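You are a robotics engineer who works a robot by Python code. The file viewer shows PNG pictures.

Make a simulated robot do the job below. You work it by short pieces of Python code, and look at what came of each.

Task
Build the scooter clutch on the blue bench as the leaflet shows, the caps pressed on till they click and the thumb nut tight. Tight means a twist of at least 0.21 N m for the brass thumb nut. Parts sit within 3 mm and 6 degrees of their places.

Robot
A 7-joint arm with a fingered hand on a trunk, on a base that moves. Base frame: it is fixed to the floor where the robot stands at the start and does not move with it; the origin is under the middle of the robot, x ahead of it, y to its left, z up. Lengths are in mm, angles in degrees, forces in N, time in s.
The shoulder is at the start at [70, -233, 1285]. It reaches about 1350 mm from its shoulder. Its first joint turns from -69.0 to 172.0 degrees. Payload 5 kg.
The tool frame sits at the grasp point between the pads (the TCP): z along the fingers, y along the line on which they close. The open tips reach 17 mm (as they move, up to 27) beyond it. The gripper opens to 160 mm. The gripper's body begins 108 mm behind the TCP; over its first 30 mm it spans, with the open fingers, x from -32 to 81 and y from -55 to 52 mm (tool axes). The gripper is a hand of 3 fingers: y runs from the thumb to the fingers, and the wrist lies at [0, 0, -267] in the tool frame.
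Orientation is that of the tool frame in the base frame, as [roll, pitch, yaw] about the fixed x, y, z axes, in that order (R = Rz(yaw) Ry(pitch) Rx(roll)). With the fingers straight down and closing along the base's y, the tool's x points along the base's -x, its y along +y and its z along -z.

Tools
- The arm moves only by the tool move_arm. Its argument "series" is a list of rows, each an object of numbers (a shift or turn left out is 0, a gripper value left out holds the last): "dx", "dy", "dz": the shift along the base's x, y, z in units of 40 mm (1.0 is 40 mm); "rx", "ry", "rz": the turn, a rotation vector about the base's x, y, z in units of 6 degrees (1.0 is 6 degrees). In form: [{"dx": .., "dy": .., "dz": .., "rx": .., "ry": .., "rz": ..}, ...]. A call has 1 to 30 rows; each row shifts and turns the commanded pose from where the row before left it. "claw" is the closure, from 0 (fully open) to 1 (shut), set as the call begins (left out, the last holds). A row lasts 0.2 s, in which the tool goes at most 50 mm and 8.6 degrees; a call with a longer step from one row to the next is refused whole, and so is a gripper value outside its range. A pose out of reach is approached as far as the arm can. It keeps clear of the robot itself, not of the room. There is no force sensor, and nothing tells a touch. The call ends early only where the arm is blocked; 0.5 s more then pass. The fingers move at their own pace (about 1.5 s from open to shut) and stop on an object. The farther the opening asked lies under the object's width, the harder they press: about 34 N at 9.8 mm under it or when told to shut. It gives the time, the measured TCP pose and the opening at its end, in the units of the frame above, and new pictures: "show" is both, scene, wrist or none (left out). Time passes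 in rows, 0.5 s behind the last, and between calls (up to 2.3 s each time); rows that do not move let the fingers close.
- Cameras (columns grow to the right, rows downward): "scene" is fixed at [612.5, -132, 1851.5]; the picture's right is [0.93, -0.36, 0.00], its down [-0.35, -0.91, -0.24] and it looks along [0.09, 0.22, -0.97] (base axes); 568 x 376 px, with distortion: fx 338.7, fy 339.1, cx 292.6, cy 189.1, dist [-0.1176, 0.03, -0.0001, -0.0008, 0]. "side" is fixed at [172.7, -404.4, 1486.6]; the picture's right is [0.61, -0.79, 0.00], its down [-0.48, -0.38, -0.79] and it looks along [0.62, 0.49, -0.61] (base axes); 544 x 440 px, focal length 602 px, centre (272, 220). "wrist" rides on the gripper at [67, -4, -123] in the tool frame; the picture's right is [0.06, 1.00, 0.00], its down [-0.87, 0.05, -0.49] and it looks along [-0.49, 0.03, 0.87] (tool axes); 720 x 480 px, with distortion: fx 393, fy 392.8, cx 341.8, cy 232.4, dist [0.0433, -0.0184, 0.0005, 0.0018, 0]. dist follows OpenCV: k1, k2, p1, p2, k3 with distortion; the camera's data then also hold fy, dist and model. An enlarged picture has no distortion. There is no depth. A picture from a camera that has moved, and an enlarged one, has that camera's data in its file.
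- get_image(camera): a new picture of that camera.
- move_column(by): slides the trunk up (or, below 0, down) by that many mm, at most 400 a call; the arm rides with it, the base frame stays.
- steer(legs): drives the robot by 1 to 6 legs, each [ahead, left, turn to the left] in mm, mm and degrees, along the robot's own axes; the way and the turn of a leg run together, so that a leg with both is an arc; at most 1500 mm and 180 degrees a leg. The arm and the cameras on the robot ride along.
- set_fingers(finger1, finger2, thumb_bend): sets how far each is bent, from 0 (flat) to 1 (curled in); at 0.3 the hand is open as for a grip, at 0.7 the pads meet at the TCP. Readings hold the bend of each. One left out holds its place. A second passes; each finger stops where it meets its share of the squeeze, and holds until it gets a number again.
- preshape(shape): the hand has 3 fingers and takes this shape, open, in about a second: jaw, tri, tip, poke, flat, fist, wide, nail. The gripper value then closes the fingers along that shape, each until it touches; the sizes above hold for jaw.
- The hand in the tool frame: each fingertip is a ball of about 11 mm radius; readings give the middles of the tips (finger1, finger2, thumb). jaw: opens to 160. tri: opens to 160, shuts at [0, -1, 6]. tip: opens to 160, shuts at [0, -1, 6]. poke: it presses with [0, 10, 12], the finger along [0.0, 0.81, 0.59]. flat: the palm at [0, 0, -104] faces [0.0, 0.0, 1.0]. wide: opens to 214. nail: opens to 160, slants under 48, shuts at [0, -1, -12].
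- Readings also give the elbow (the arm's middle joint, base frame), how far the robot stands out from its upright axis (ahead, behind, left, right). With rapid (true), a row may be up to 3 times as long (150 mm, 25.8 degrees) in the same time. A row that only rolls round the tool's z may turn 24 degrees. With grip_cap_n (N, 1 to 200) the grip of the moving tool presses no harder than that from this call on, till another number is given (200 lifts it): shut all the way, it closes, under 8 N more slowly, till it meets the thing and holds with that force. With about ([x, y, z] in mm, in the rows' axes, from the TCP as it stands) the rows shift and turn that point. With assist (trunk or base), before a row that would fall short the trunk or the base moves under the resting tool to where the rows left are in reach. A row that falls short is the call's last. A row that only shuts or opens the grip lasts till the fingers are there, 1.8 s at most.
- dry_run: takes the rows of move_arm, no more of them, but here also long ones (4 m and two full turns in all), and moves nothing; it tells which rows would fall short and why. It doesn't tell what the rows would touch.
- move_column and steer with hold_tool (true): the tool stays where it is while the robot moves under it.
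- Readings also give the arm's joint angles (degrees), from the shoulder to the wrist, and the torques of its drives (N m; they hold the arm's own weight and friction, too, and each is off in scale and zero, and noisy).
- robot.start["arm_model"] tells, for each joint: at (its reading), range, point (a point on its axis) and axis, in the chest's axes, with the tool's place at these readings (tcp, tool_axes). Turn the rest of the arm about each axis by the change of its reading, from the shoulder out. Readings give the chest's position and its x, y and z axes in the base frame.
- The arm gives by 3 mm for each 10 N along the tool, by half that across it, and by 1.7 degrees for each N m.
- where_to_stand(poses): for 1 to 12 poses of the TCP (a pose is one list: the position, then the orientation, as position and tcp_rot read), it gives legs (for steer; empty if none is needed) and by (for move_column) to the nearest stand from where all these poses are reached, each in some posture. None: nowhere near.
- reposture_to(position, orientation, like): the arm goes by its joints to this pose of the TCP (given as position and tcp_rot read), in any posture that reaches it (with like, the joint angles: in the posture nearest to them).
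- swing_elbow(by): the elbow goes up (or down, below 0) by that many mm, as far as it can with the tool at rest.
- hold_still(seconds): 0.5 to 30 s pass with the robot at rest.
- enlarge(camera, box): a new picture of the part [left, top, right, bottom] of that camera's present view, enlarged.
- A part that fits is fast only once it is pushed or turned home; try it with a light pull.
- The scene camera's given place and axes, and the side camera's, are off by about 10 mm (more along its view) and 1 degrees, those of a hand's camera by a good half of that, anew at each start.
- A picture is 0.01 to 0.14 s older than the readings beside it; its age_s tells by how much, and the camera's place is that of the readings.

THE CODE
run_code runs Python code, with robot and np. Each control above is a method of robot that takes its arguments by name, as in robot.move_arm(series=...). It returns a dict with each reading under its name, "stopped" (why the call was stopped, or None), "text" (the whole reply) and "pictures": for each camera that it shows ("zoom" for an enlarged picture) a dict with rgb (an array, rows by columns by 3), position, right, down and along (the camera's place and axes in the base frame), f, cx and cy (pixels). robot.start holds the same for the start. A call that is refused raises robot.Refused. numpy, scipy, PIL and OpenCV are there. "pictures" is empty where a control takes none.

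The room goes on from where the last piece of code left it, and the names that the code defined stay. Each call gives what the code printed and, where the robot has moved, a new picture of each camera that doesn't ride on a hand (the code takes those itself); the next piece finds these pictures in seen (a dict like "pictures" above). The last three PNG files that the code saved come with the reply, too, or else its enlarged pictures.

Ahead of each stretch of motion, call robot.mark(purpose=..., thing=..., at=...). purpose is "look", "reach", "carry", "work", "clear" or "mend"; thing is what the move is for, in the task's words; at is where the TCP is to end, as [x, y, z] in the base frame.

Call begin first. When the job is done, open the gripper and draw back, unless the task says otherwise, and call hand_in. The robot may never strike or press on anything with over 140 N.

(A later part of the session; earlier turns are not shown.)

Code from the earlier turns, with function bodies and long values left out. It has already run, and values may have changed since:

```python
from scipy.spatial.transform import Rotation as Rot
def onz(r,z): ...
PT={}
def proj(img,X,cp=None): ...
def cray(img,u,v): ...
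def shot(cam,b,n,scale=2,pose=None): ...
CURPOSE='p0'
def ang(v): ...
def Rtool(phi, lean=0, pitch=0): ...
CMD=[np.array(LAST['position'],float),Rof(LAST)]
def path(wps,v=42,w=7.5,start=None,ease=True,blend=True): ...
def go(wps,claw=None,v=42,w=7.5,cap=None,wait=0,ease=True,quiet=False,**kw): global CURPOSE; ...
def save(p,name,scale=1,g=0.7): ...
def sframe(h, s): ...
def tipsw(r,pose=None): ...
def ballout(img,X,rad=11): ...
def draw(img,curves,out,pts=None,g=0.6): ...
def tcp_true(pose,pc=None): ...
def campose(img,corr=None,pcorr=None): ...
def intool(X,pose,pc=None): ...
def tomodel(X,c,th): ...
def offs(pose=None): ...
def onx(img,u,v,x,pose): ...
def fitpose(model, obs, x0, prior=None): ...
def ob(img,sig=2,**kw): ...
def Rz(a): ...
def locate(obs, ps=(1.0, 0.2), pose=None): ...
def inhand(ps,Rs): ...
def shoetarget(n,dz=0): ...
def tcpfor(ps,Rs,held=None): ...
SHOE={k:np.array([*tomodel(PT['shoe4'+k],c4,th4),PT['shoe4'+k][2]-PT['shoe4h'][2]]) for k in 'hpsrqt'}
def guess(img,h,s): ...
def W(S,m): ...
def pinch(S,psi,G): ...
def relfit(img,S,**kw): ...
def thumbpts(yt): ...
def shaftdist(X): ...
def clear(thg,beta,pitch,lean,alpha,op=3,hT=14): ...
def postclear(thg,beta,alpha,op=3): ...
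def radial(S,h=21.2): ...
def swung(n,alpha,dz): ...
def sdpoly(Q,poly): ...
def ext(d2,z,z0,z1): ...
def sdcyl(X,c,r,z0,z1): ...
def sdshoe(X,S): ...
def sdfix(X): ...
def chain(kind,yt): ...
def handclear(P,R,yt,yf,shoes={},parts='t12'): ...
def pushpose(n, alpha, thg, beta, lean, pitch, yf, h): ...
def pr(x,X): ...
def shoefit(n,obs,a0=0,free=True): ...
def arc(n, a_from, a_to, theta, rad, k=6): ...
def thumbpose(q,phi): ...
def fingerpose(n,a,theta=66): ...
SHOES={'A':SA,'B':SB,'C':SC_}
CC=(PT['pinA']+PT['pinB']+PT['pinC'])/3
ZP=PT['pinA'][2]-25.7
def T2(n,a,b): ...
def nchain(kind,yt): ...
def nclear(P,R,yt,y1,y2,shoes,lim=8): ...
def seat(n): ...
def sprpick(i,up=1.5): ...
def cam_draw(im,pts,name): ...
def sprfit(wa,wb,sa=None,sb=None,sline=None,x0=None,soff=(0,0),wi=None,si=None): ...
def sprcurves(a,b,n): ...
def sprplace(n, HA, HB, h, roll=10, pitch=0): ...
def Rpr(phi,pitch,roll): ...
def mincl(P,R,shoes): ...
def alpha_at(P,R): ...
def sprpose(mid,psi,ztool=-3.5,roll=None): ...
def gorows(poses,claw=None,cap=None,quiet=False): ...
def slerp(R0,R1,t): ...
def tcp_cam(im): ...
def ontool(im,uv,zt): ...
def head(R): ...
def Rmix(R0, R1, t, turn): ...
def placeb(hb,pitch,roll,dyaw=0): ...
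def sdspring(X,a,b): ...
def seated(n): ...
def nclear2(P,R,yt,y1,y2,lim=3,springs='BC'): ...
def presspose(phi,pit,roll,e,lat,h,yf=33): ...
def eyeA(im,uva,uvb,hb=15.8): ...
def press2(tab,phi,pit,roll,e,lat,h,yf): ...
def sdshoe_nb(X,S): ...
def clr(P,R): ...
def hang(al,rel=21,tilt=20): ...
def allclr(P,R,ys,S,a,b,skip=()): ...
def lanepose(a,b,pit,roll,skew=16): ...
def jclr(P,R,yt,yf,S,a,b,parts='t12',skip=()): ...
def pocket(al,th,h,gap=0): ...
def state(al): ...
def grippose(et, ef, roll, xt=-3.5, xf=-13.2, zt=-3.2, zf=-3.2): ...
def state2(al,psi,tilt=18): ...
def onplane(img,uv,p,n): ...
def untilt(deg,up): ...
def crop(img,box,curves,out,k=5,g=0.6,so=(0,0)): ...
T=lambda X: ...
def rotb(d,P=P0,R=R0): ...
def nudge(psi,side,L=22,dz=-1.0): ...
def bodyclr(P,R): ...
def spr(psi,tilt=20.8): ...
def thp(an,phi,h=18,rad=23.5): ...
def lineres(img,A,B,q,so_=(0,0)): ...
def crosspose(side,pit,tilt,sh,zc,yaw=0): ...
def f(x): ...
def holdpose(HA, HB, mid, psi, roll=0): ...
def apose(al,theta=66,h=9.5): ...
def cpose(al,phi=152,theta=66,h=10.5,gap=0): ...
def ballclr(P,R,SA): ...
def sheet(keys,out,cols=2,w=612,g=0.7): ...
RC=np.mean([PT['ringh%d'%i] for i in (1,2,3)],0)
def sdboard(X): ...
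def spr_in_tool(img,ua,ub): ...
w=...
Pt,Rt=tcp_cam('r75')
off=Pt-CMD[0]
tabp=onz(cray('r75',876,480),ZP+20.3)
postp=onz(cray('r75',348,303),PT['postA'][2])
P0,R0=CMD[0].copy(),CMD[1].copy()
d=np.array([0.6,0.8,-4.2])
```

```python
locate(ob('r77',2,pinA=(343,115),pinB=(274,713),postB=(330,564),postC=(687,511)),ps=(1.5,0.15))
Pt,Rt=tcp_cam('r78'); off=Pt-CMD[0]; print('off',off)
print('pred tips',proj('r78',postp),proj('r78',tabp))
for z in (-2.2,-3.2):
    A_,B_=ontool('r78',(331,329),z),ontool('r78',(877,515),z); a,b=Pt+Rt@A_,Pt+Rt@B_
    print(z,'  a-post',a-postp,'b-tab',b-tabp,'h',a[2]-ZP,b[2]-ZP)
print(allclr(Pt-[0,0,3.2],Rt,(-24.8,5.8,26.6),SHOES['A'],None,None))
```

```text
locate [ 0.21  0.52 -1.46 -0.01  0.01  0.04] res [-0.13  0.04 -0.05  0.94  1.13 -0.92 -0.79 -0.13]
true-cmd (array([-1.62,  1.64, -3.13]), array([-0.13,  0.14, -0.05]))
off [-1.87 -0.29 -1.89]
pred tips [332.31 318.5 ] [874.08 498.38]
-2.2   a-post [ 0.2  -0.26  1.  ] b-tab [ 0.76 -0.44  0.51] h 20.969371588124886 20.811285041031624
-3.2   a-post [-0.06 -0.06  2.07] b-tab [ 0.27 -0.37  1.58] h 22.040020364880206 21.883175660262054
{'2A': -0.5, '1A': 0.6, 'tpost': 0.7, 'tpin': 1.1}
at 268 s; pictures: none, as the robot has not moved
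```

```python
P0,R0=CMD[0].copy(),CMD[1].copy(); d=np.array([-0.25,0.2,-2.8])
gorows([(P0+d*0.55,R0),(P0+d,R0)])
shot('wrist',[200,130,530,400],'r79',1.7); shot('wrist',[280,160,440,290],'r80',1.7)
```

```text
t 268.4 pos [671.6, 160.5, 852.5] rot [177.3, -9.5, 139.1] gap 16.8 stopped None
 q [83.8, 38.0, -107.3, 122.7, -66.3, -10.3, 130.4] tau [43.86, 0.19, 15.85, -0.3, 0.61, 0.68, 0.03]
 tips [[14.9, 5.6, -13.1], [-15.2, 26.6, -10.7], [0.6, -24.8, -13.4]] bend [0.76, 0.67, 0.53] elbow [718.3, -297.5, 1326.7]
  p146 read-cmd [-1.98  0.62 -0.47] [-0.19  0.06  0.02]
at 268 s; pictures: scene, side, r79.png, r80.png
```

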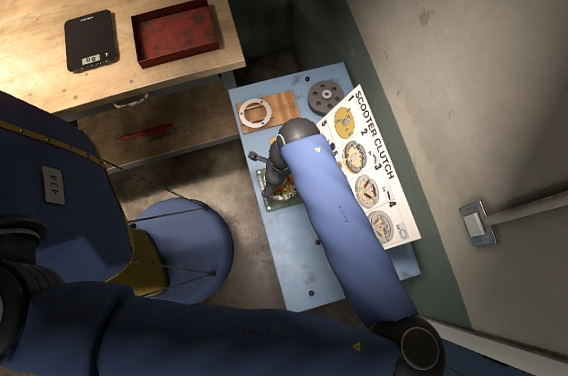

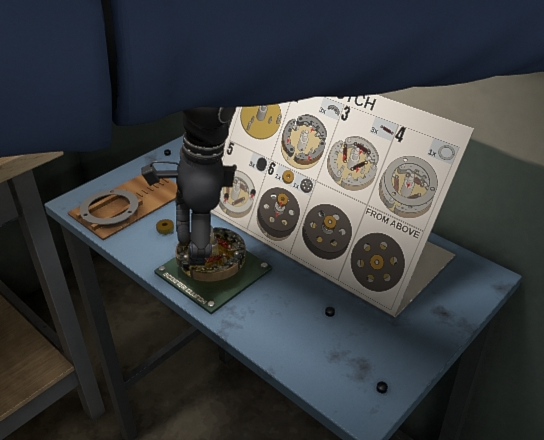

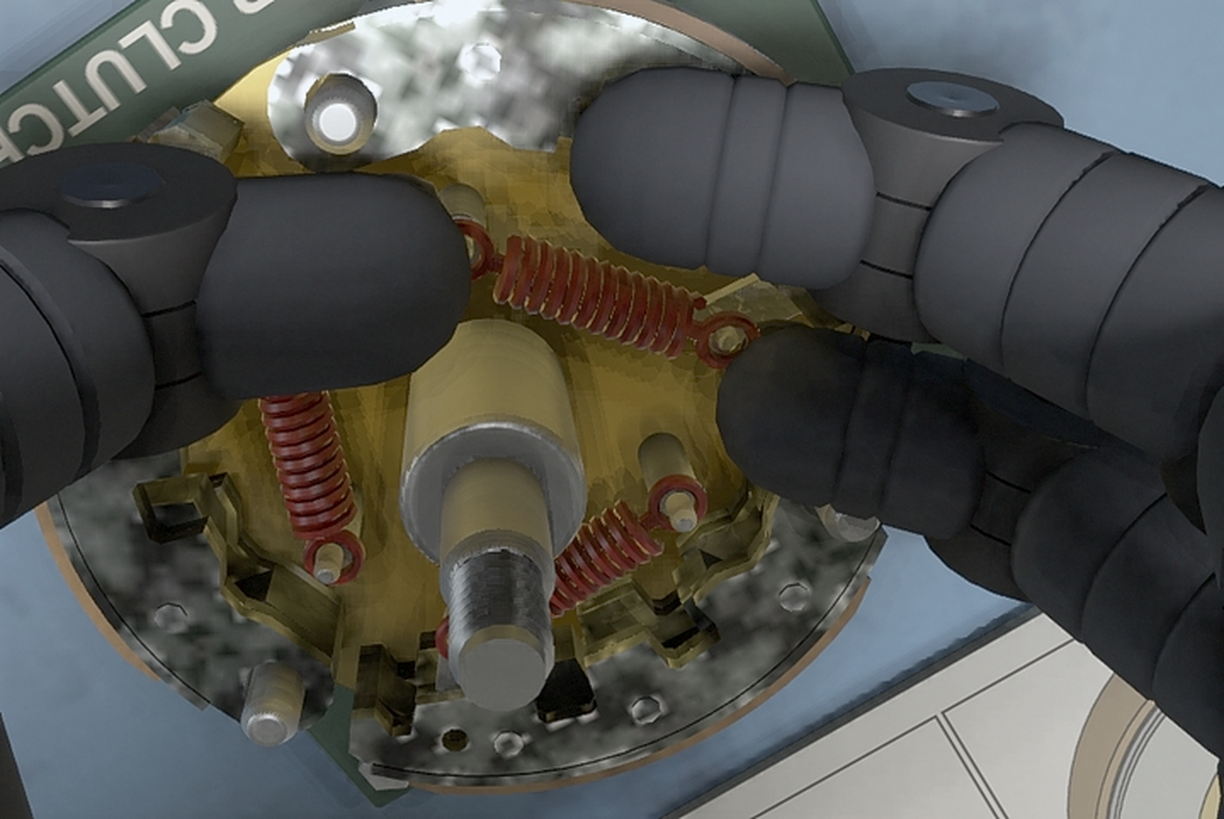

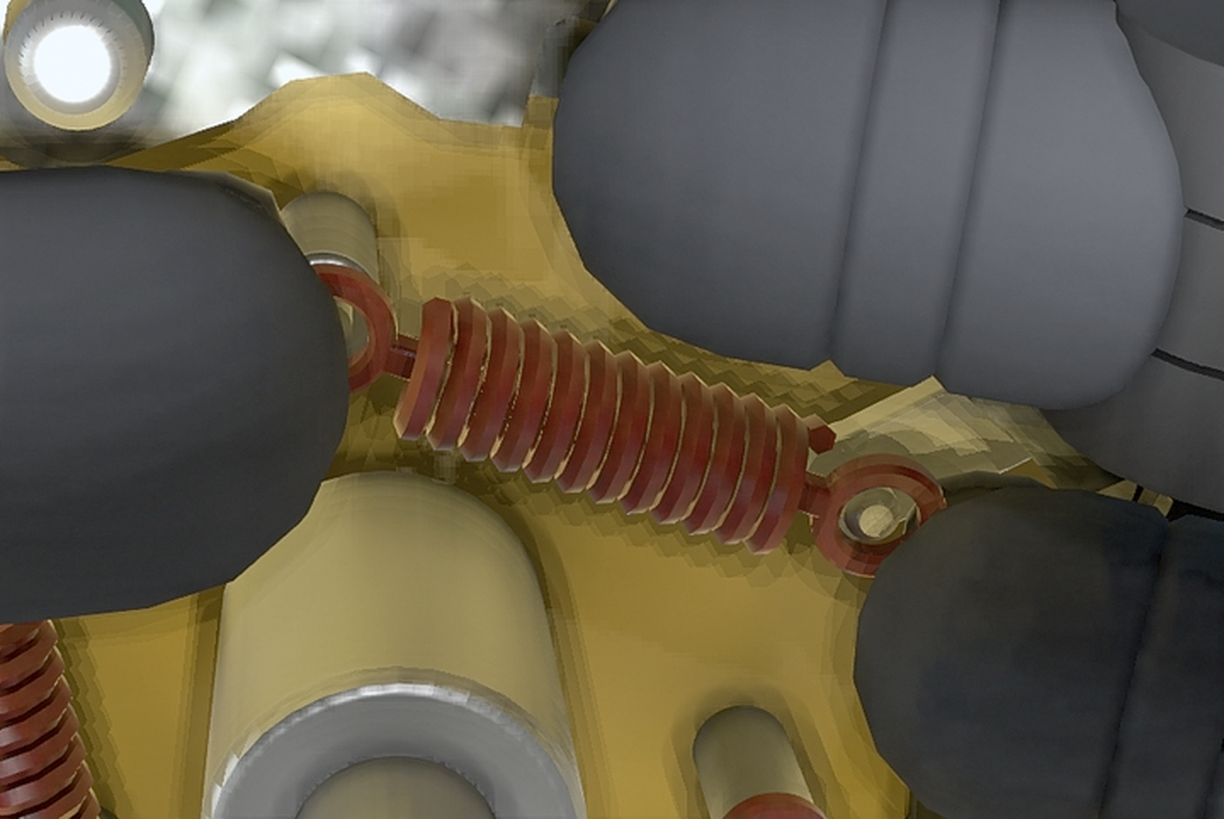

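```python
locate(ob('r79',2,pinA=(336,123),pinB=(265,730),postB=(325,577),postC=(686,523)),ps=(1.5,0.15))
Pt,Rt=tcp_cam('r80'); off=Pt-CMD[0]; print('off',off)
print('pred tips',proj('r80',postp),proj('r80',tabp))
for z in (-2.2,-3.2):
    A_,B_=ontool('r80',(331,329),z),ontool('r80',(877,515),z); a,b=Pt+Rt@A_,Pt+Rt@B_
    print(z,'  a-post',a-postp,'b-tab',b-tabp,'h',a[2]-ZP,b[2]-ZP)
for ys in ((-24.8,5.8,26.6),(-29.8,28,28),(-29.8,28,36)): print(allclr(Pt,Rt,ys,SHOES['A'],None,None))
shot('wrist',[305,195,350,225],'r81',1.7)
```

```text
locate [ 0.95  0.77 -1.04  0.01 -0.    0.01] res [-0.09 -0.21  0.56  0.36  0.34 -0.65 -0.67  0.52]
true-cmd (array([-1.03,  1.39, -1.5 ]), array([-0.18,  0.05,  0.03]))
off [-1.15  0.08 -1.68]
pred tips [323.25 337.91] [874.33 521.14]
-2.2   a-post [ 0.23  0.38 -1.54] b-tab [ 0.69  0.23 -1.99] h 18.429287496732627 18.305636828234128
-3.2   a-post [-0.03  0.58 -0.47] b-tab [ 0.2   0.29 -0.92] h 19.498931453052705 19.37625211737827
{'2A': 0.4, 'tpost': 0.6, '1A': 1.1, 'tpin': 1.3}
{'tA': 0.3, 'tB': 0.9, 'tpin': 1.0, '2A': 1.1}
{'2A': -0.5, 'tA': 0.3, 'tB': 0.9, 'tpin': 1.0}
at 268 s; pictures: r81.png
```

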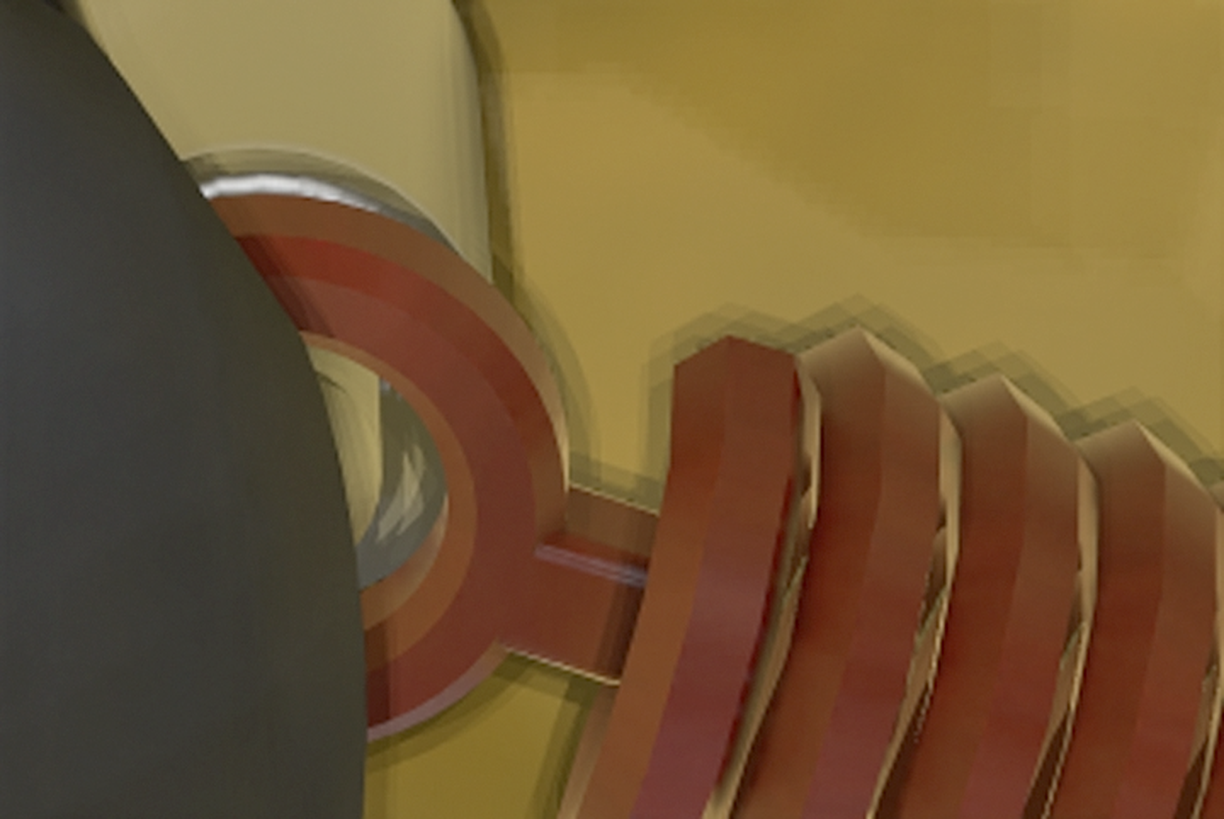

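```python
robot.mark(purpose='clear',thing='spring',at=[float(x) for x in CMD[0]+[0,0,45]])
go([],claw=1-35.5/160,wait=4)
shot('wrist',[200,130,530,400],'r82',1.7); shot('wrist',[280,160,440,290],'r83',1.7)
```

```text
t 270.0 pos [671.5, 160.6, 852.5] rot [177.3, -9.5, 139.1] gap 35.9 stopped None
 q [83.8, 38.0, -107.3, 122.7, -66.3, -10.3, 130.4] tau [43.72, 0.71, 15.94, -1.12, 0.57, 0.45, 0.01]
 tips [[15.2, 27.8, -11.3], [-15.2, 28.0, -11.2], [0.3, -29.7, -13.2]] bend [0.66, 0.66, 0.51] elbow [718.3, -297.5, 1326.7]
  p147 read-cmd [-2.08  0.72 -0.47] [-0.19  0.06  0.02]
at 270 s; pictures: scene, side, r82.png, r83.png
```

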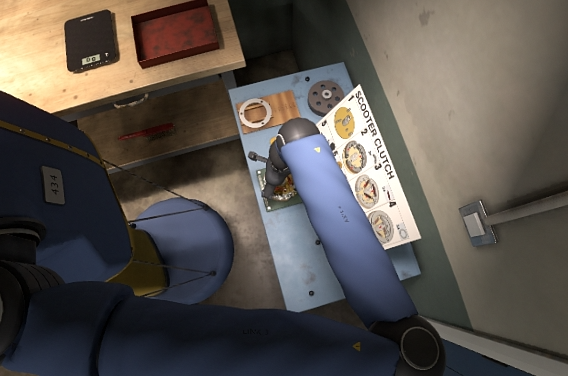

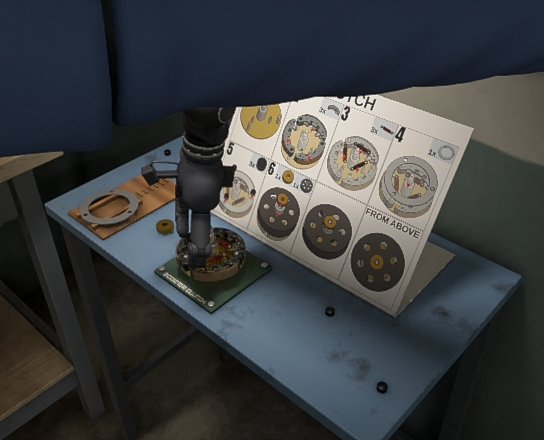

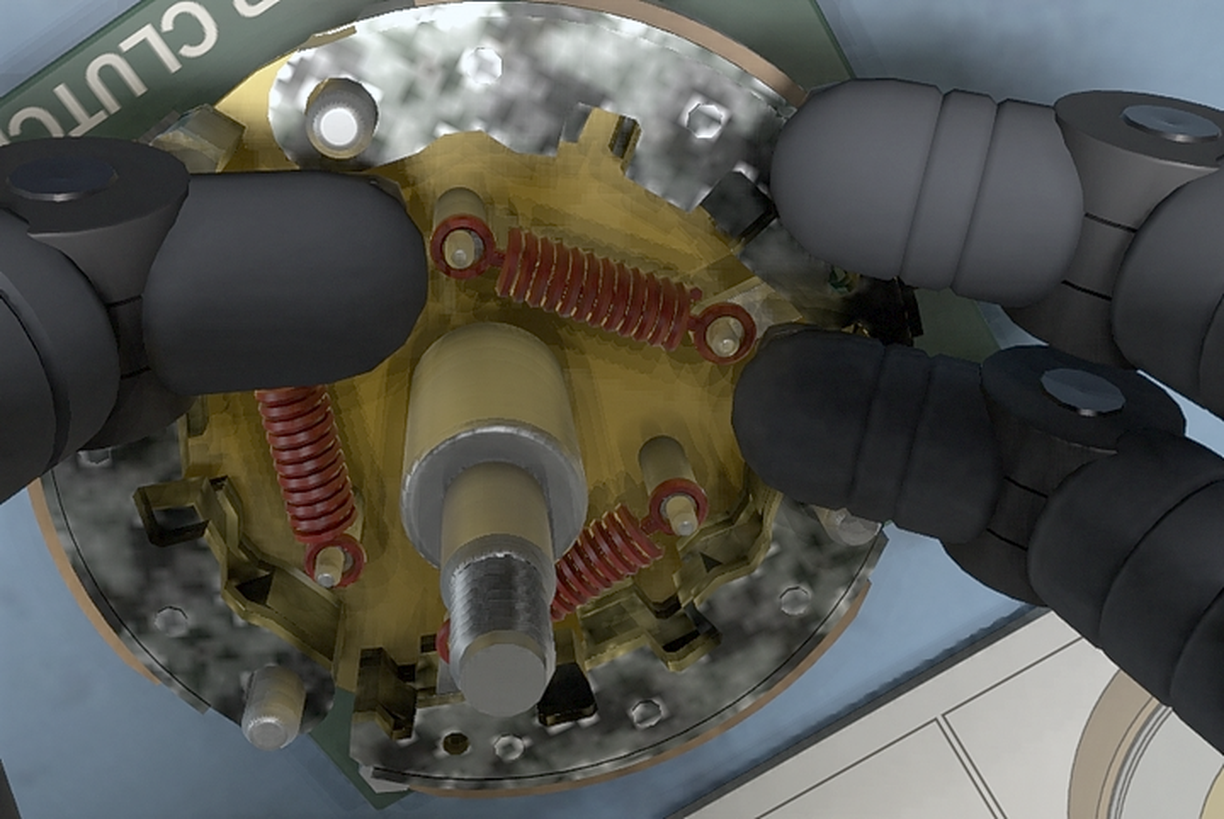

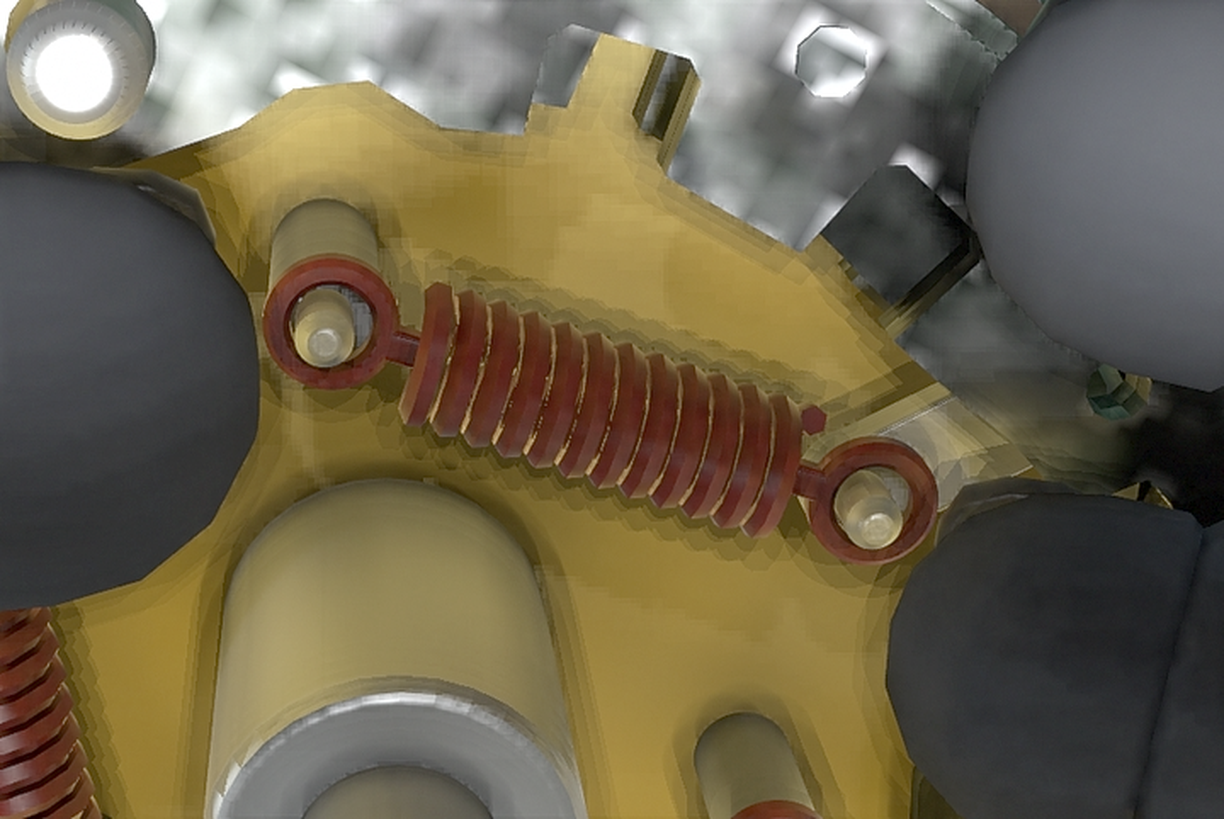

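```python
locate(ob('r82',2,pinA=(337,127),pinB=(266,734),postB=(326,580),postC=(687,526),postA=(459,258)),ps=(1.5,0.15))
SHOES['A'],alA=shoefit('A',ob('r82',2,r=(704,119),q=(483,66),p=(729,347)),a0=0)
_=shoefit('C',ob('r82',2,s=(456,743),t=(509,746),r=(645,713),q=(794,600)),a0=-3)
print([ang(PT['ringh%d'%i]-RC)%360 for i in (1,2,3)],[np.linalg.norm((PT['ringh%d'%i]-RC)[:2]) for i in (1,2,3)],[ang(PT['pin'+n]-CC)%360 for n in 'ACB'])
Rr_g=Rtool(50); RING_T=np.array([0,0.6,10.0])
Pr=np.array([RC[0],RC[1],818.5])-Rr_g@RING_T; print(Pr)
for g in (130,104):
    X=Pr+np.array([[15,g/2+10.7,6.3],[-15,g/2+10.7,6.3],[0,-g/2-12.3,5]])@Rr_g.T; print(g,X,{k:(v-[10.5,10.5,11.5]).round(1) for k,v in sdboard(X).items() if k!='drum'})
P0,R0=CMD[0].copy(),CMD[1].copy(); offm=np.array([-1.2,0.6,-1.2]); hov=Pr+[0,0,22]-offm
w=[(P0+[0,0,32],R0),(np.array([676,215,897.]),slerp(R0,Rr_g,0.4)),(np.array([688,360,885.]),Rr_g),(hov,Rr_g)]
for i,(P,R) in enumerate(path(w[1:],v=32,start=w[0])):
    g=min(130,35+i*18); print(P,g,jclr(P,R,-(g+24)/2,(g+21)/2,SHOES['A'],None,None),bodyclr(P,R))
```

```text
locate [ 0.7   0.99 -1.21  0.01 -0.01 -0.  ] res [-0.13  0.14  0.52  0.14  0.27 -0.33 -0.86  0.81  0.27 -0.77]
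true-cmd (array([-1.38,  1.71, -1.68]), array([-0.18,  0.05,  0.01]))
fit rms 0.35 max 0.83 dx [ 0.1   0.34 -0.11 -0.47 -0.18  1.06] sd [0.33 0.19 0.46 0.9  0.96 0.41]
shoe A alpha 1.1 hole-pin [-0.14 -0.48] z -0.37 tilt [0.4  0.31] tab-post 34.65 lining r max 58.9
fit rms 0.4 max 0.63 dx [-0.69  0.11 -0.25  0.61  0.59  0.24] sd [0.59 0.7  0.49 0.94 0.91 0.87]
shoe C alpha -2.8 hole-pin [-0.82  0.26] z -0.29 tilt [0.85 0.05] tab-post 34.17 lining r max 55.8
[np.float64(163.05975435683612), np.float64(42.920677686770354), np.float64(283.01807288613486)] [np.float64(46.2464521032445), np.float64(46.22056891628342), np.float64(46.1362924790083)] [np.float64(163.08534339354048), np.float64(43.06847790845101), np.float64(282.98219827798346)]
[688.71 395.9  828.5 ]
130 [[725.88 463.53 822.2 ]
 [748.86 444.24 822.2 ]
 [639.02 336.68 823.5 ]] {'supN': array([30.4, 13.4, 74.6]), 'supS': array([77.9, 60.7, 26.4]), 'ring': array([11.2, 11.2, 11.7])}
104 [[717.52 453.57 822.2 ]
 [740.5  434.28 822.2 ]
 [647.38 346.64 823.5 ]] {'supN': array([19.8,  3.1, 63.9]), 'supS': array([67.3, 50.1, 16. ]), 'ring': array([-1.3, -1.3, -0.9])}
[674.22 174.55 888.17] 35 {'tpin': 10.1, '2A': 15.5, 'tA': 17.0, 'tpost': 17.8, 'tshaft': 17.9} {'shaft': 68, 'leaf': 146}
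[675.51 203.9  894.58] 53 {'tpin': 23.2, 'tA': 24.1, 'tpost': 32.2, 'tshaft': 36.5, '2A': 38.8} {'shaft': 83, 'leaf': 153}
[677.54 233.56 895.46] 71 {'tA': 28.5, 'tpin': 41.7, 'tplate': 46.4, 'tpost': 50.0, 'tshaft': 54.2} {'shaft': 99, 'leaf': 155}
[680.01 263.42 892.99] 89 {'tA': 39.9, 'tplate': 55.1, 'tpin': 61.9, 'tpost': 69.3, 'tshaft': 73.7} {'shaft': 117, 'leaf': 155}
[682.48 293.28 890.52] 107 {'tA': 57.3, 'tplate': 69.6, 'tpin': 83.3, 'tpost': 89.7, '2leaf': 89.9} {'shaft': 138, 'leaf': 155}
[684.95 323.14 888.05] 125 {'tA': 76.9, 'tplate': 87.3, '2leaf': 92.2, 'tpin': 104.4, '1leaf': 110.0} {'shaft': 163, 'leaf': 155}
[687.42 352.99 885.58] 130 {'tA': 100.8, 'tplate': 109.7, '2leaf': 120.0, 'tpin': 130.5, 'tpost': 136.2} {'shaft': 189, 'leaf': 155}
[688.91 376.72 869.22] 130 {'tA': 117.3, 'tplate': 126.7, '2leaf': 133.0, 'tpin': 149.9, '1leaf': 150.7} {'shaft': 203, 'leaf': 147}
[689.61 389.83 856.85] 130 {'tA': 126.9, 'tplate': 134.8, '2leaf': 136.2, '1leaf': 157.1, 'tleaf': 157.2} {'shaft': 210, 'leaf': 141}
[689.91 395.3  851.7 ] 130 {'tA': 131.4, 'tplate': 138.6, '2leaf': 138.7, 'tleaf': 154.7, '1leaf': 156.4} {'shaft': 214, 'leaf': 139}
at 270 s; pictures: none, as the robot has not moved
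```

```python
Rr_g=Rtool(53); Pr=np.array([RC[0],RC[1],818.5])-Rr_g@RING_T; hov=Pr+[0,0,20]-offm
gorows([(P0+[0,0,z],R0) for z in (3,10,22,36)],quiet=True)
robot.mark(purpose='reach',thing='ring',at=[float(x) for x in Pr])
w=[(np.array([676,215,899.]),slerp(R0,Rr_g,0.4)),(np.array([688,360,885.]),Rr_g),(hov,Rr_g)]
go(w,v=32,claw=1-128/160,cap=20)
shot('wrist',[130,40,600,400],'g0',1.7); shot('side',[172,218,252,288],'g1',2); shot('side',[70,170,170,245],'g2',2)
```

```text
p148 read-cmd [-3.48  1.32 -1.47] [-0.25 -0.02  0.01]
t 273.6 pos [686.8, 396.8, 848.5] rot [-179.8, -0.1, 143.0] gap 126.6 stopped None
 q [87.5, 6.1, -109.6, 104.0, -71.4, -7.2, 141.9] tau [50.2, -0.61, 17.12, -3.41, 0.1, 0.3, 0.04]
 tips [[15.3, 74.3, 6.6], [-14.8, 74.7, 7.5], [0.2, -75.9, 5.1]] bend [0.38, 0.38, 0.39] elbow [777.2, 10.1, 1350.4]
  p149 read-cmd [-3.13  1.52 -1.2 ] [-0.1  0.2  0. ]
at 274 s; pictures: scene, side, g0.png, g1.png, g2.png
```

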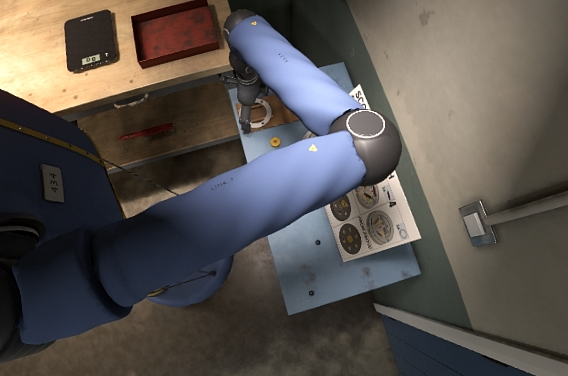

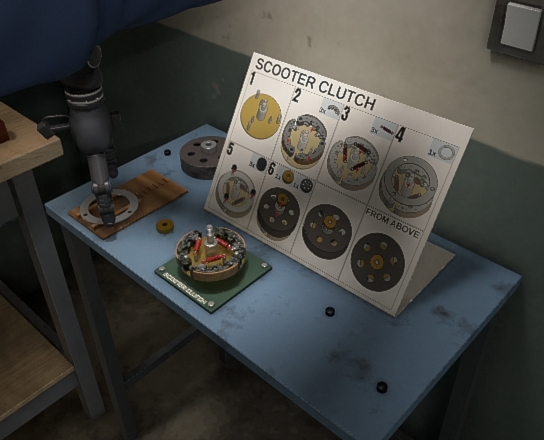

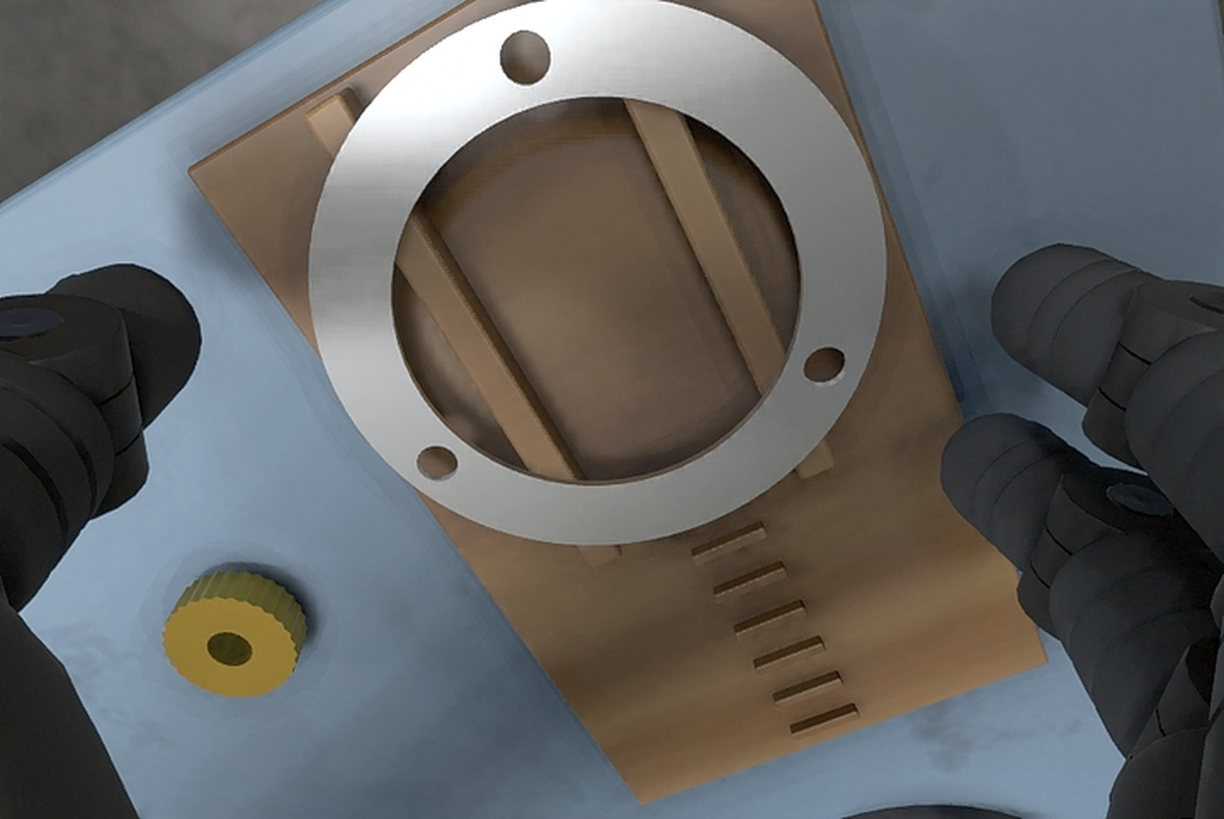

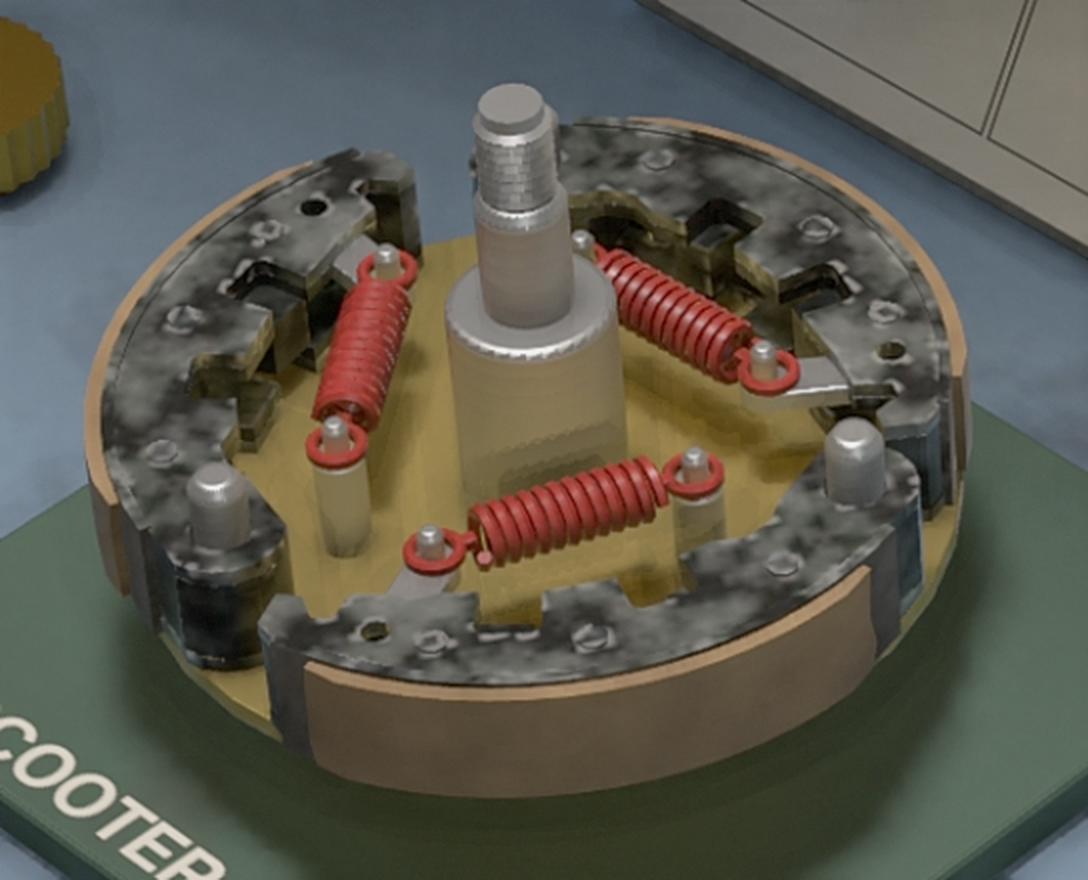

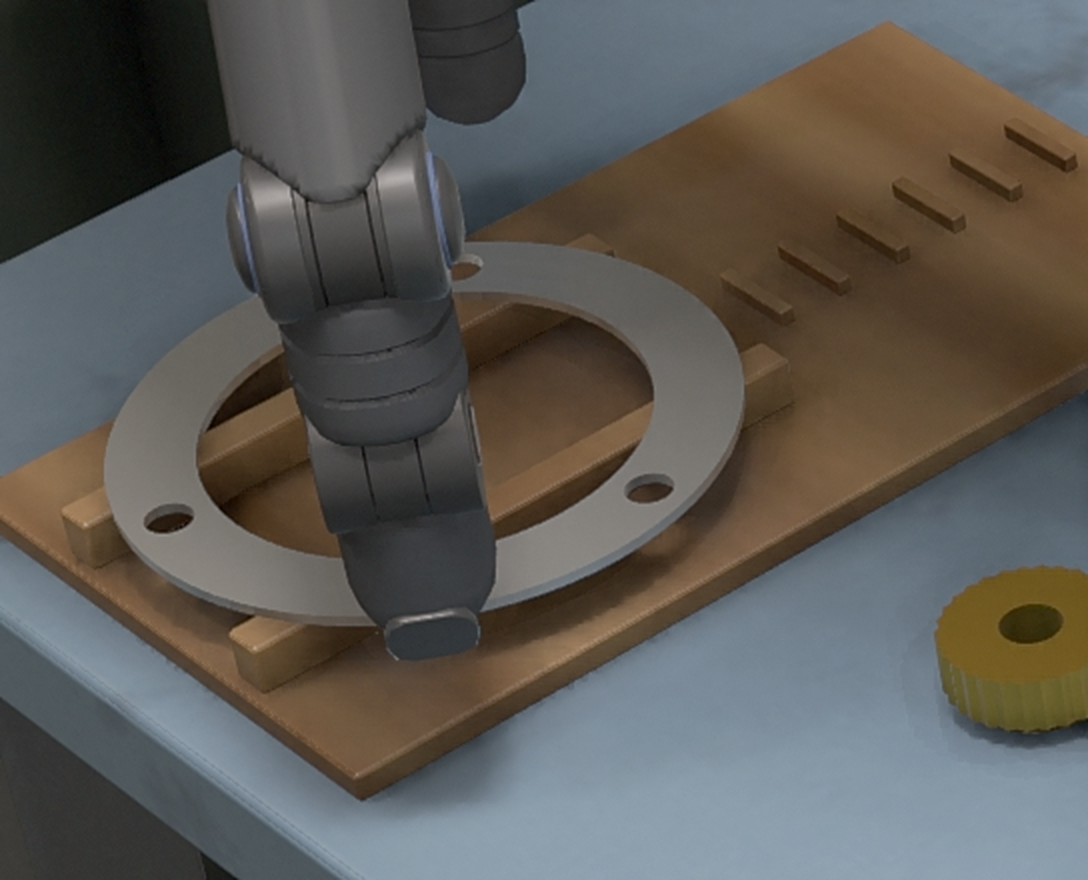

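```python
locate(ob('g0',1.5,ringh1=(525,57),ringh2=(824,366),ringh3=(437,463)),ps=(1.5,0.15))
Pt,Rt=tcp_cam('g0'); off=Pt-CMD[0]; print('off',off,Rot.from_matrix(Rt@CMD[1].T).as_rotvec(degrees=True))
zt=PT['ringh1'][2]
print('OD',[np.linalg.norm((onz(cray('g0',*q),zt)-RC)[:2]).round(2) for q in ((309,280),(887,262),(600,545))],'hole',np.linalg.norm(onz(cray('g0',500,57),zt)-onz(cray('g0',551,57),zt)))
print('nut',onz(cray('g0',229,649),814.5))
print(Rt.T@(np.array([RC[0],RC[1],818.5])-Pt))
```

```text
locate [-0.84  0.6   0.63  0.02 -0.    0.04] res [-0.6   0.04  0.6   0.21  0.12 -0.36]
true-cmd (array([-3.98,  2.12, -0.57]), array([-0.07,  0.2 ,  0.04]))
off [-2.    0.13 -0.33] [-0.07  0.2   0.04]
OD [np.float64(53.54), np.float64(54.03), np.float64(54.14)] hole 8.369961613971979
nut [716.42 275.71 814.5 ]
[-0.42  1.55 30.87]
at 274 s; pictures: none, as the robot has not moved
```

```python
P0,R0=CMD[0].copy(),CMD[1].copy(); d=Rt@np.array([-0.4,0.95,20.4])
gorows([(P0+d*t,R0) for t in (0.3,0.65,0.9,1)],quiet=True)
go([],claw=1-88/160,cap=14,wait=5)
shot('wrist',[130,40,600,400],'g3',1.7)
robot.mark(purpose='carry',thing='ring',at=[687.0,133.0,867.0])
P0=CMD[0].copy(); gorows([(P0+[0,0,z],R0) for z in (3,9,16)])
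shot('wrist',[130,40,600,400],'g4',1.7); shot('side',[70,170,170,245],'g5',2)
```

```text
p150 read-cmd [-1.46  2.33 -1.2 ] [ 0.04  0.22 -0.1 ]
t 276.6 pos [689.3, 396.8, 827.6] rot [180.0, -0.2, 142.9] gap 94.7 stopped None
 q [86.5, 5.8, -110.9, 102.7, -70.1, -8.1, 141.0] tau [49.11, -1.46, 15.73, -3.23, -0.1, 0.5, -0.03]
 tips [[15.2, 56.1, 7.6], [-15.0, 55.7, 5.9], [0.2, -63.5, 4.8]] bend [0.47, 0.47, 0.45] elbow [777.5, 11.0, 1341.4]
  p151 read-cmd [-1.46  1.03 -1.7 ] [ 0.12  0.16 -0.1 ]
t 277.7 pos [689.6, 397.9, 844.4] rot [180.0, -0.2, 142.9] gap 85.8 stopped None
 q [87.3, 6.0, -110.0, 103.6, -70.9, -7.4, 141.6] tau [51.12, -1.65, 17.61, -3.33, 0.03, 0.42, 0.0]
 tips [[14.8, 54.5, 6.6], [-14.8, 53.6, 5.7], [-0.4, -56.2, 4.5]] bend [0.48, 0.49, 0.49] elbow [779.0, 11.5, 1347.0]
  p152 read-cmd [-1.16  2.13 -0.9 ] [ 0.12  0.16 -0.1 ]
at 278 s; pictures: scene, side, g3.png, g4.png, g5.png
```

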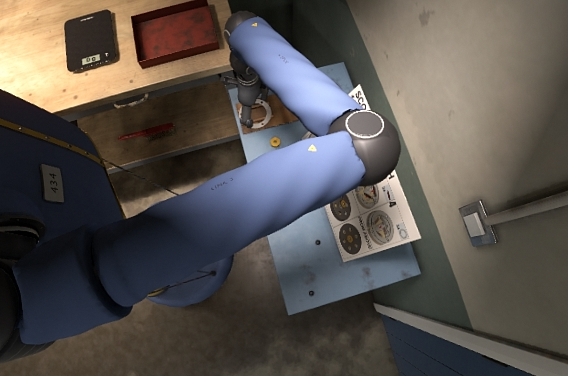

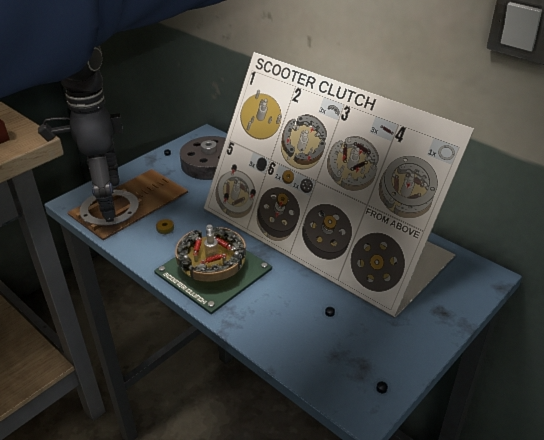

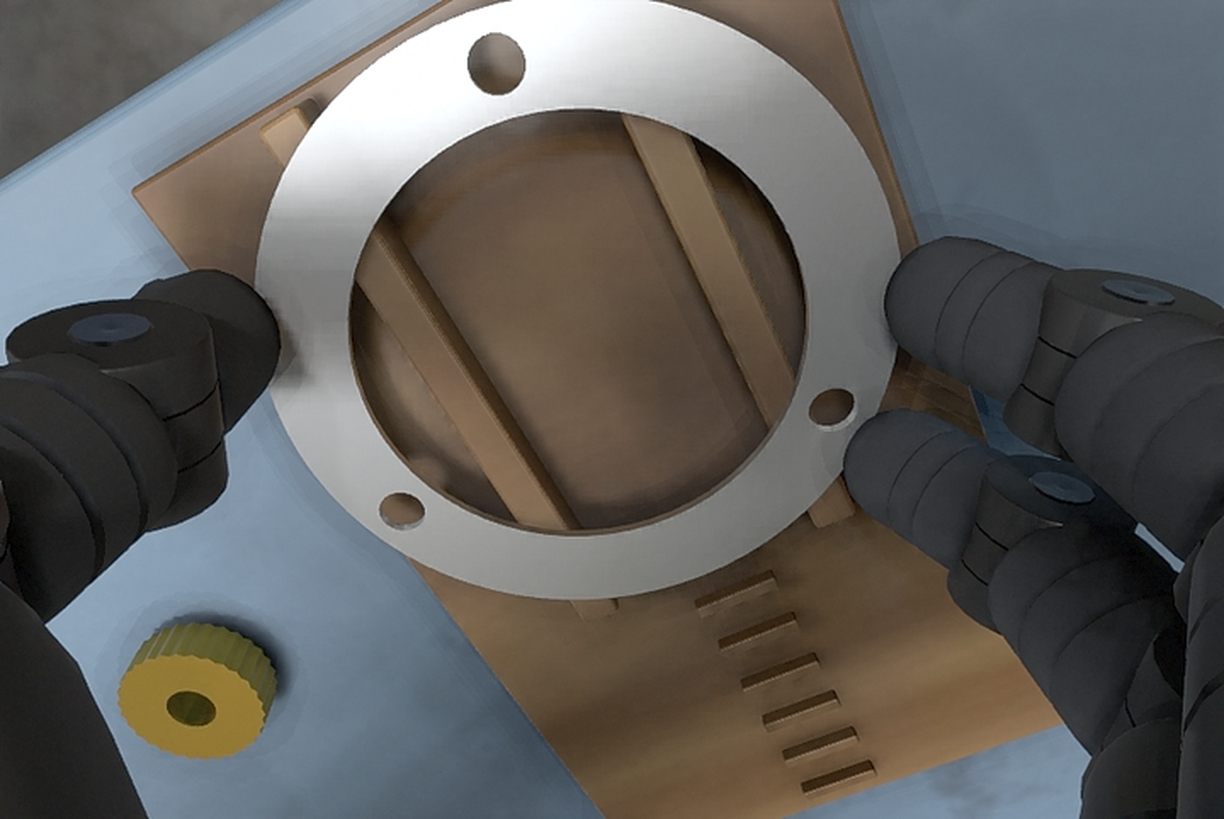

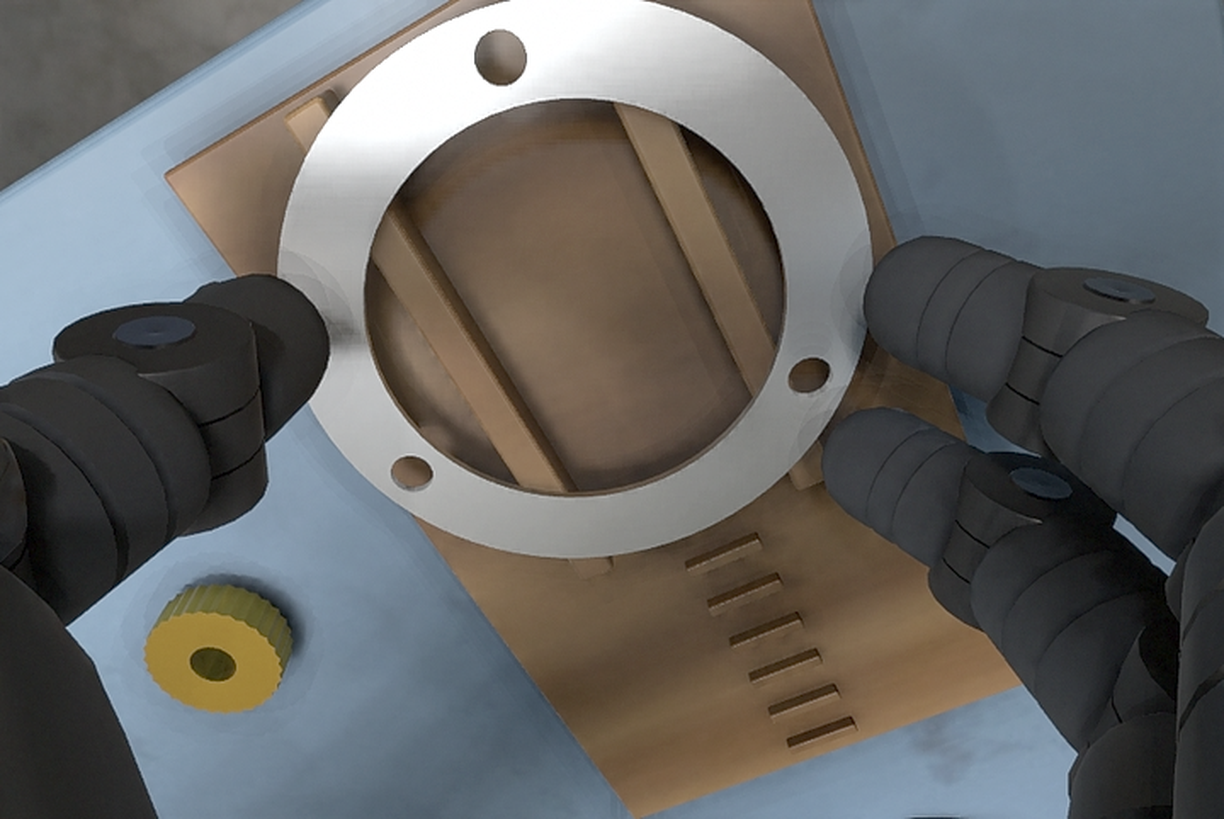

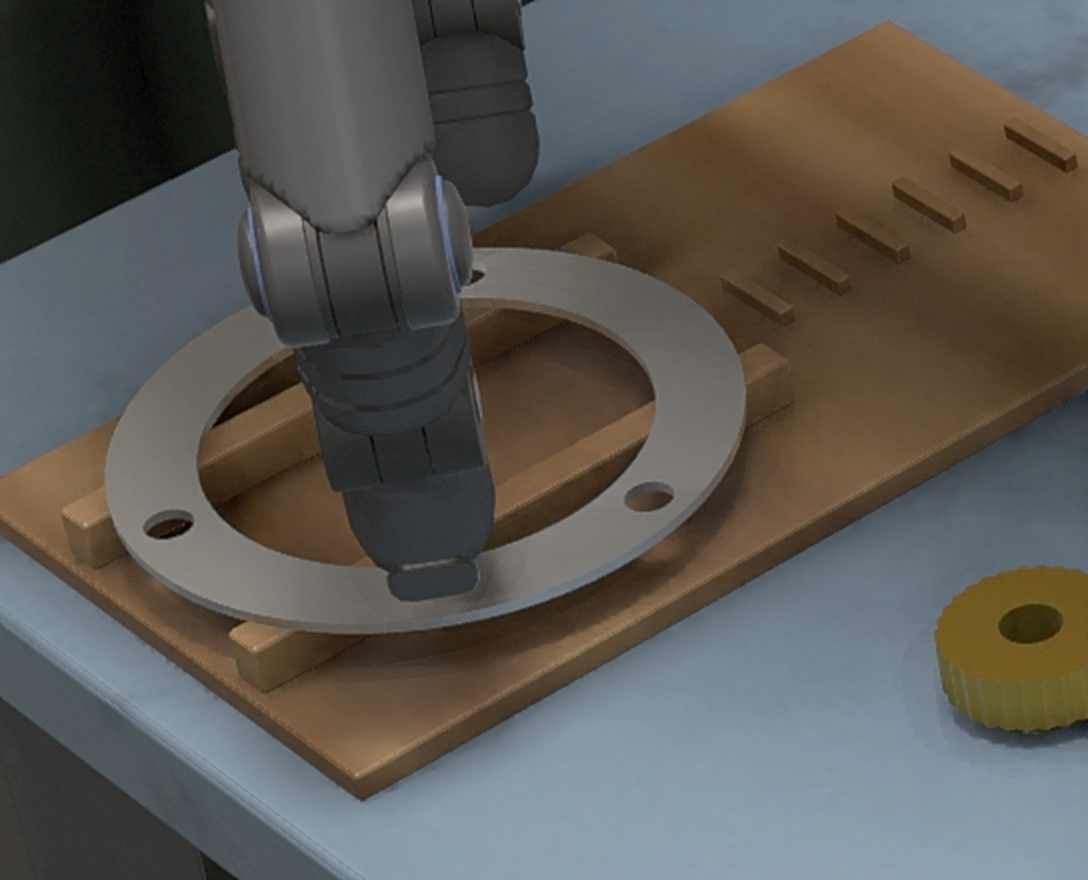

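```python
import inspect
print(CMD, CURPOSE)
print({k:np.round(v,1) for k,v in PT.items()})
shot('wrist',[130,40,600,400],'r0',1.7)
shot('side',[70,170,170,245],'r0s',2)
shot('wrist',None,'r0w',1) if False else None
```

```text
[array([690.76, 395.77, 845.3 ]), array([[-0.8,  0.6,  0. ],
       [ 0.6,  0.8,  0. ],
       [ 0. ,  0. , -1. ]])] p152
{'boardNE': array([836.9, 441.1, 806.1]), 'boardNW': array([638. , 458. , 806.1]), 'boardSE': array([826.6, 326.9, 806.1]), 'boardSW': array([628.6, 344.4, 806.2]), 'boltNE': array([752.5, 188. , 812.8]), 'boltNW': array([632.8, 198.6, 812.8]), 'boltSE': array([741.8,  68.4, 812.8]), 'boltSW': array([622.3,  78.9, 812.8]), 'dh1': array([899. , 384.7, 833.3]), 'dh2': array([933.6, 400.9, 833.3]), 'dh3': array([964.9, 378.9, 833.3]), 'dh4': array([961.6, 341.1, 833.3]), 'dh5': array([927.1, 324.9, 833.3]), 'dh6': array([895.8, 346.9, 833.3]), 'hub': array([930.3, 362.9, 848.8]), 'leafS': array([ 775.9, -158.1,  804.5]), 'nut': array([715.9, 276.8, 815.2]), 'pinA': array([643. , 147. , 859.7]), 'pinB': array([697.6,  88.5, 859.8]), 'pinC': array([721. , 165.1, 859.7]), 'postA': array([663.9, 147.1, 854. ]), 'postB': array([687.3, 106.6, 854. ]), 'postC': array([710.6, 147. , 854. ]), 'ringh1': array([644.9, 409.8, 819.4]), 'ringh2': array([722.9, 427.8, 819.4]), 'ringh3': array([699.5, 351.4, 819.4]), 'shaft': array([687.3, 133.5, 897.3]), 'shoe1h': array([666.9, -17.1, 818.4]), 'shoe1p': array([720.7, -15.2, 821. ]), 'shoe1s': array([728.7,  -0.6, 818.4]), 'shoe2h': array([ 659.1, -127.3,  818.3]), 'shoe2p': array([ 707.7, -150. ,  821.1]), 'shoe2s': array([ 721.7, -140.7,  818.4]), 'shoe3h': array([ 882.5, -199.1,  818.4]), 'shoe3p': array([ 828.4, -194.2,  821. ]), 'shoe3s': array([ 819. , -207.7,  818.4]), 'spr1a': array([765.5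, 407.3, 811.7]), 'spr1b': array([762.5, 372.7, 811.7]), 'spr2a': array([791.5, 405.1, 811.7]), 'spr2b': array([788.4, 370.4, 811.7]), 'spr3a': array([817.6, 402.9, 811.6]), 'spr3b': array([814.4, 368.2, 811.7]), 'leafN': array([803.4, 262.5, 804.5]), 'leafTN': array([ 952.5,  252.5, 1065.8]), 'leafTS': array([ 925.9, -166.8, 1065.8]), 'tabNE': array([1054.5,  487.5,  799.6]), 'tabNW': array([632.4, 523.8, 799.6]), 'tabSE': array([ 985.9, -279.1,  799.6]), 'tabSW': array([ 566. , -242. ,  799.6]), 'shoe2q': array([ 674.7, -120.1,  818.6]), 'shoe2r': array([ 701. , -123.3,  818.7]), 'shoe4h': array([612. ,   1. , 818.4]), 'shoe4p': array([665.1,   9.7, 821. ]), 'shoe4r': array([644.2,  27.9, 818.6]), 'shoe4s': array([671.2,  25.1, 818.4]), 'hf1': array([681.2,  36.9, 844.6]), 'hf1d': array([667.9,  53.7, 865.7]), 'hf1m': array([664.8,  63.1, 911.2]), 'hf2': array([711.3,  38.6, 844.9]), 'hth': array([700.2, -30.6, 844.7]), 'hthd': array([687.9, -40.1, 869.5]), 'hthm': array([683.5, -61. , 911.4]), 'shoe4q': array([620.6,  15.7, 818.8]), 'shoe4t': array([664.1,  27.6, 818.8]), 'shoe5h': array([652.9, -55. , 818.3]), 'shoe5p': array([647.9,  -1.2, 820.1]), 'shoe5q': array([638.7, -45.1, 818.7]), 'shoe5r': array([628. , -21.2, 818.4]), 'shoe5s': array([632.4,   5.6, 818.4]), 'shoe5t': array([629.4,  -1.4, 818.8]), 'tabC': array([710.4, 112.7, 854.4]), 'tabB': array([656.1, 123.2, 854.3]), 'tabA': array([695.4, 159.1, 854.3]), 'sA': array([639.7, 211.5, 847.8]), 'rA': array([628.3, 187. , 849.5]), 'rl2': array([808.8, 377.6, 810.4]), 'rl3': array([795.7, 378.8, 810.4]), 'rl5': array([770.9, 398.3, 810.4]), 'bNE': array([836.2, 441.1, 807.3]), 'spr4b': array([788. , 370.9, 811.6]), 'spr4a': array([790.5, 406.2, 811.6])}
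at 278 s; pictures: r0.png, r0s.png
```

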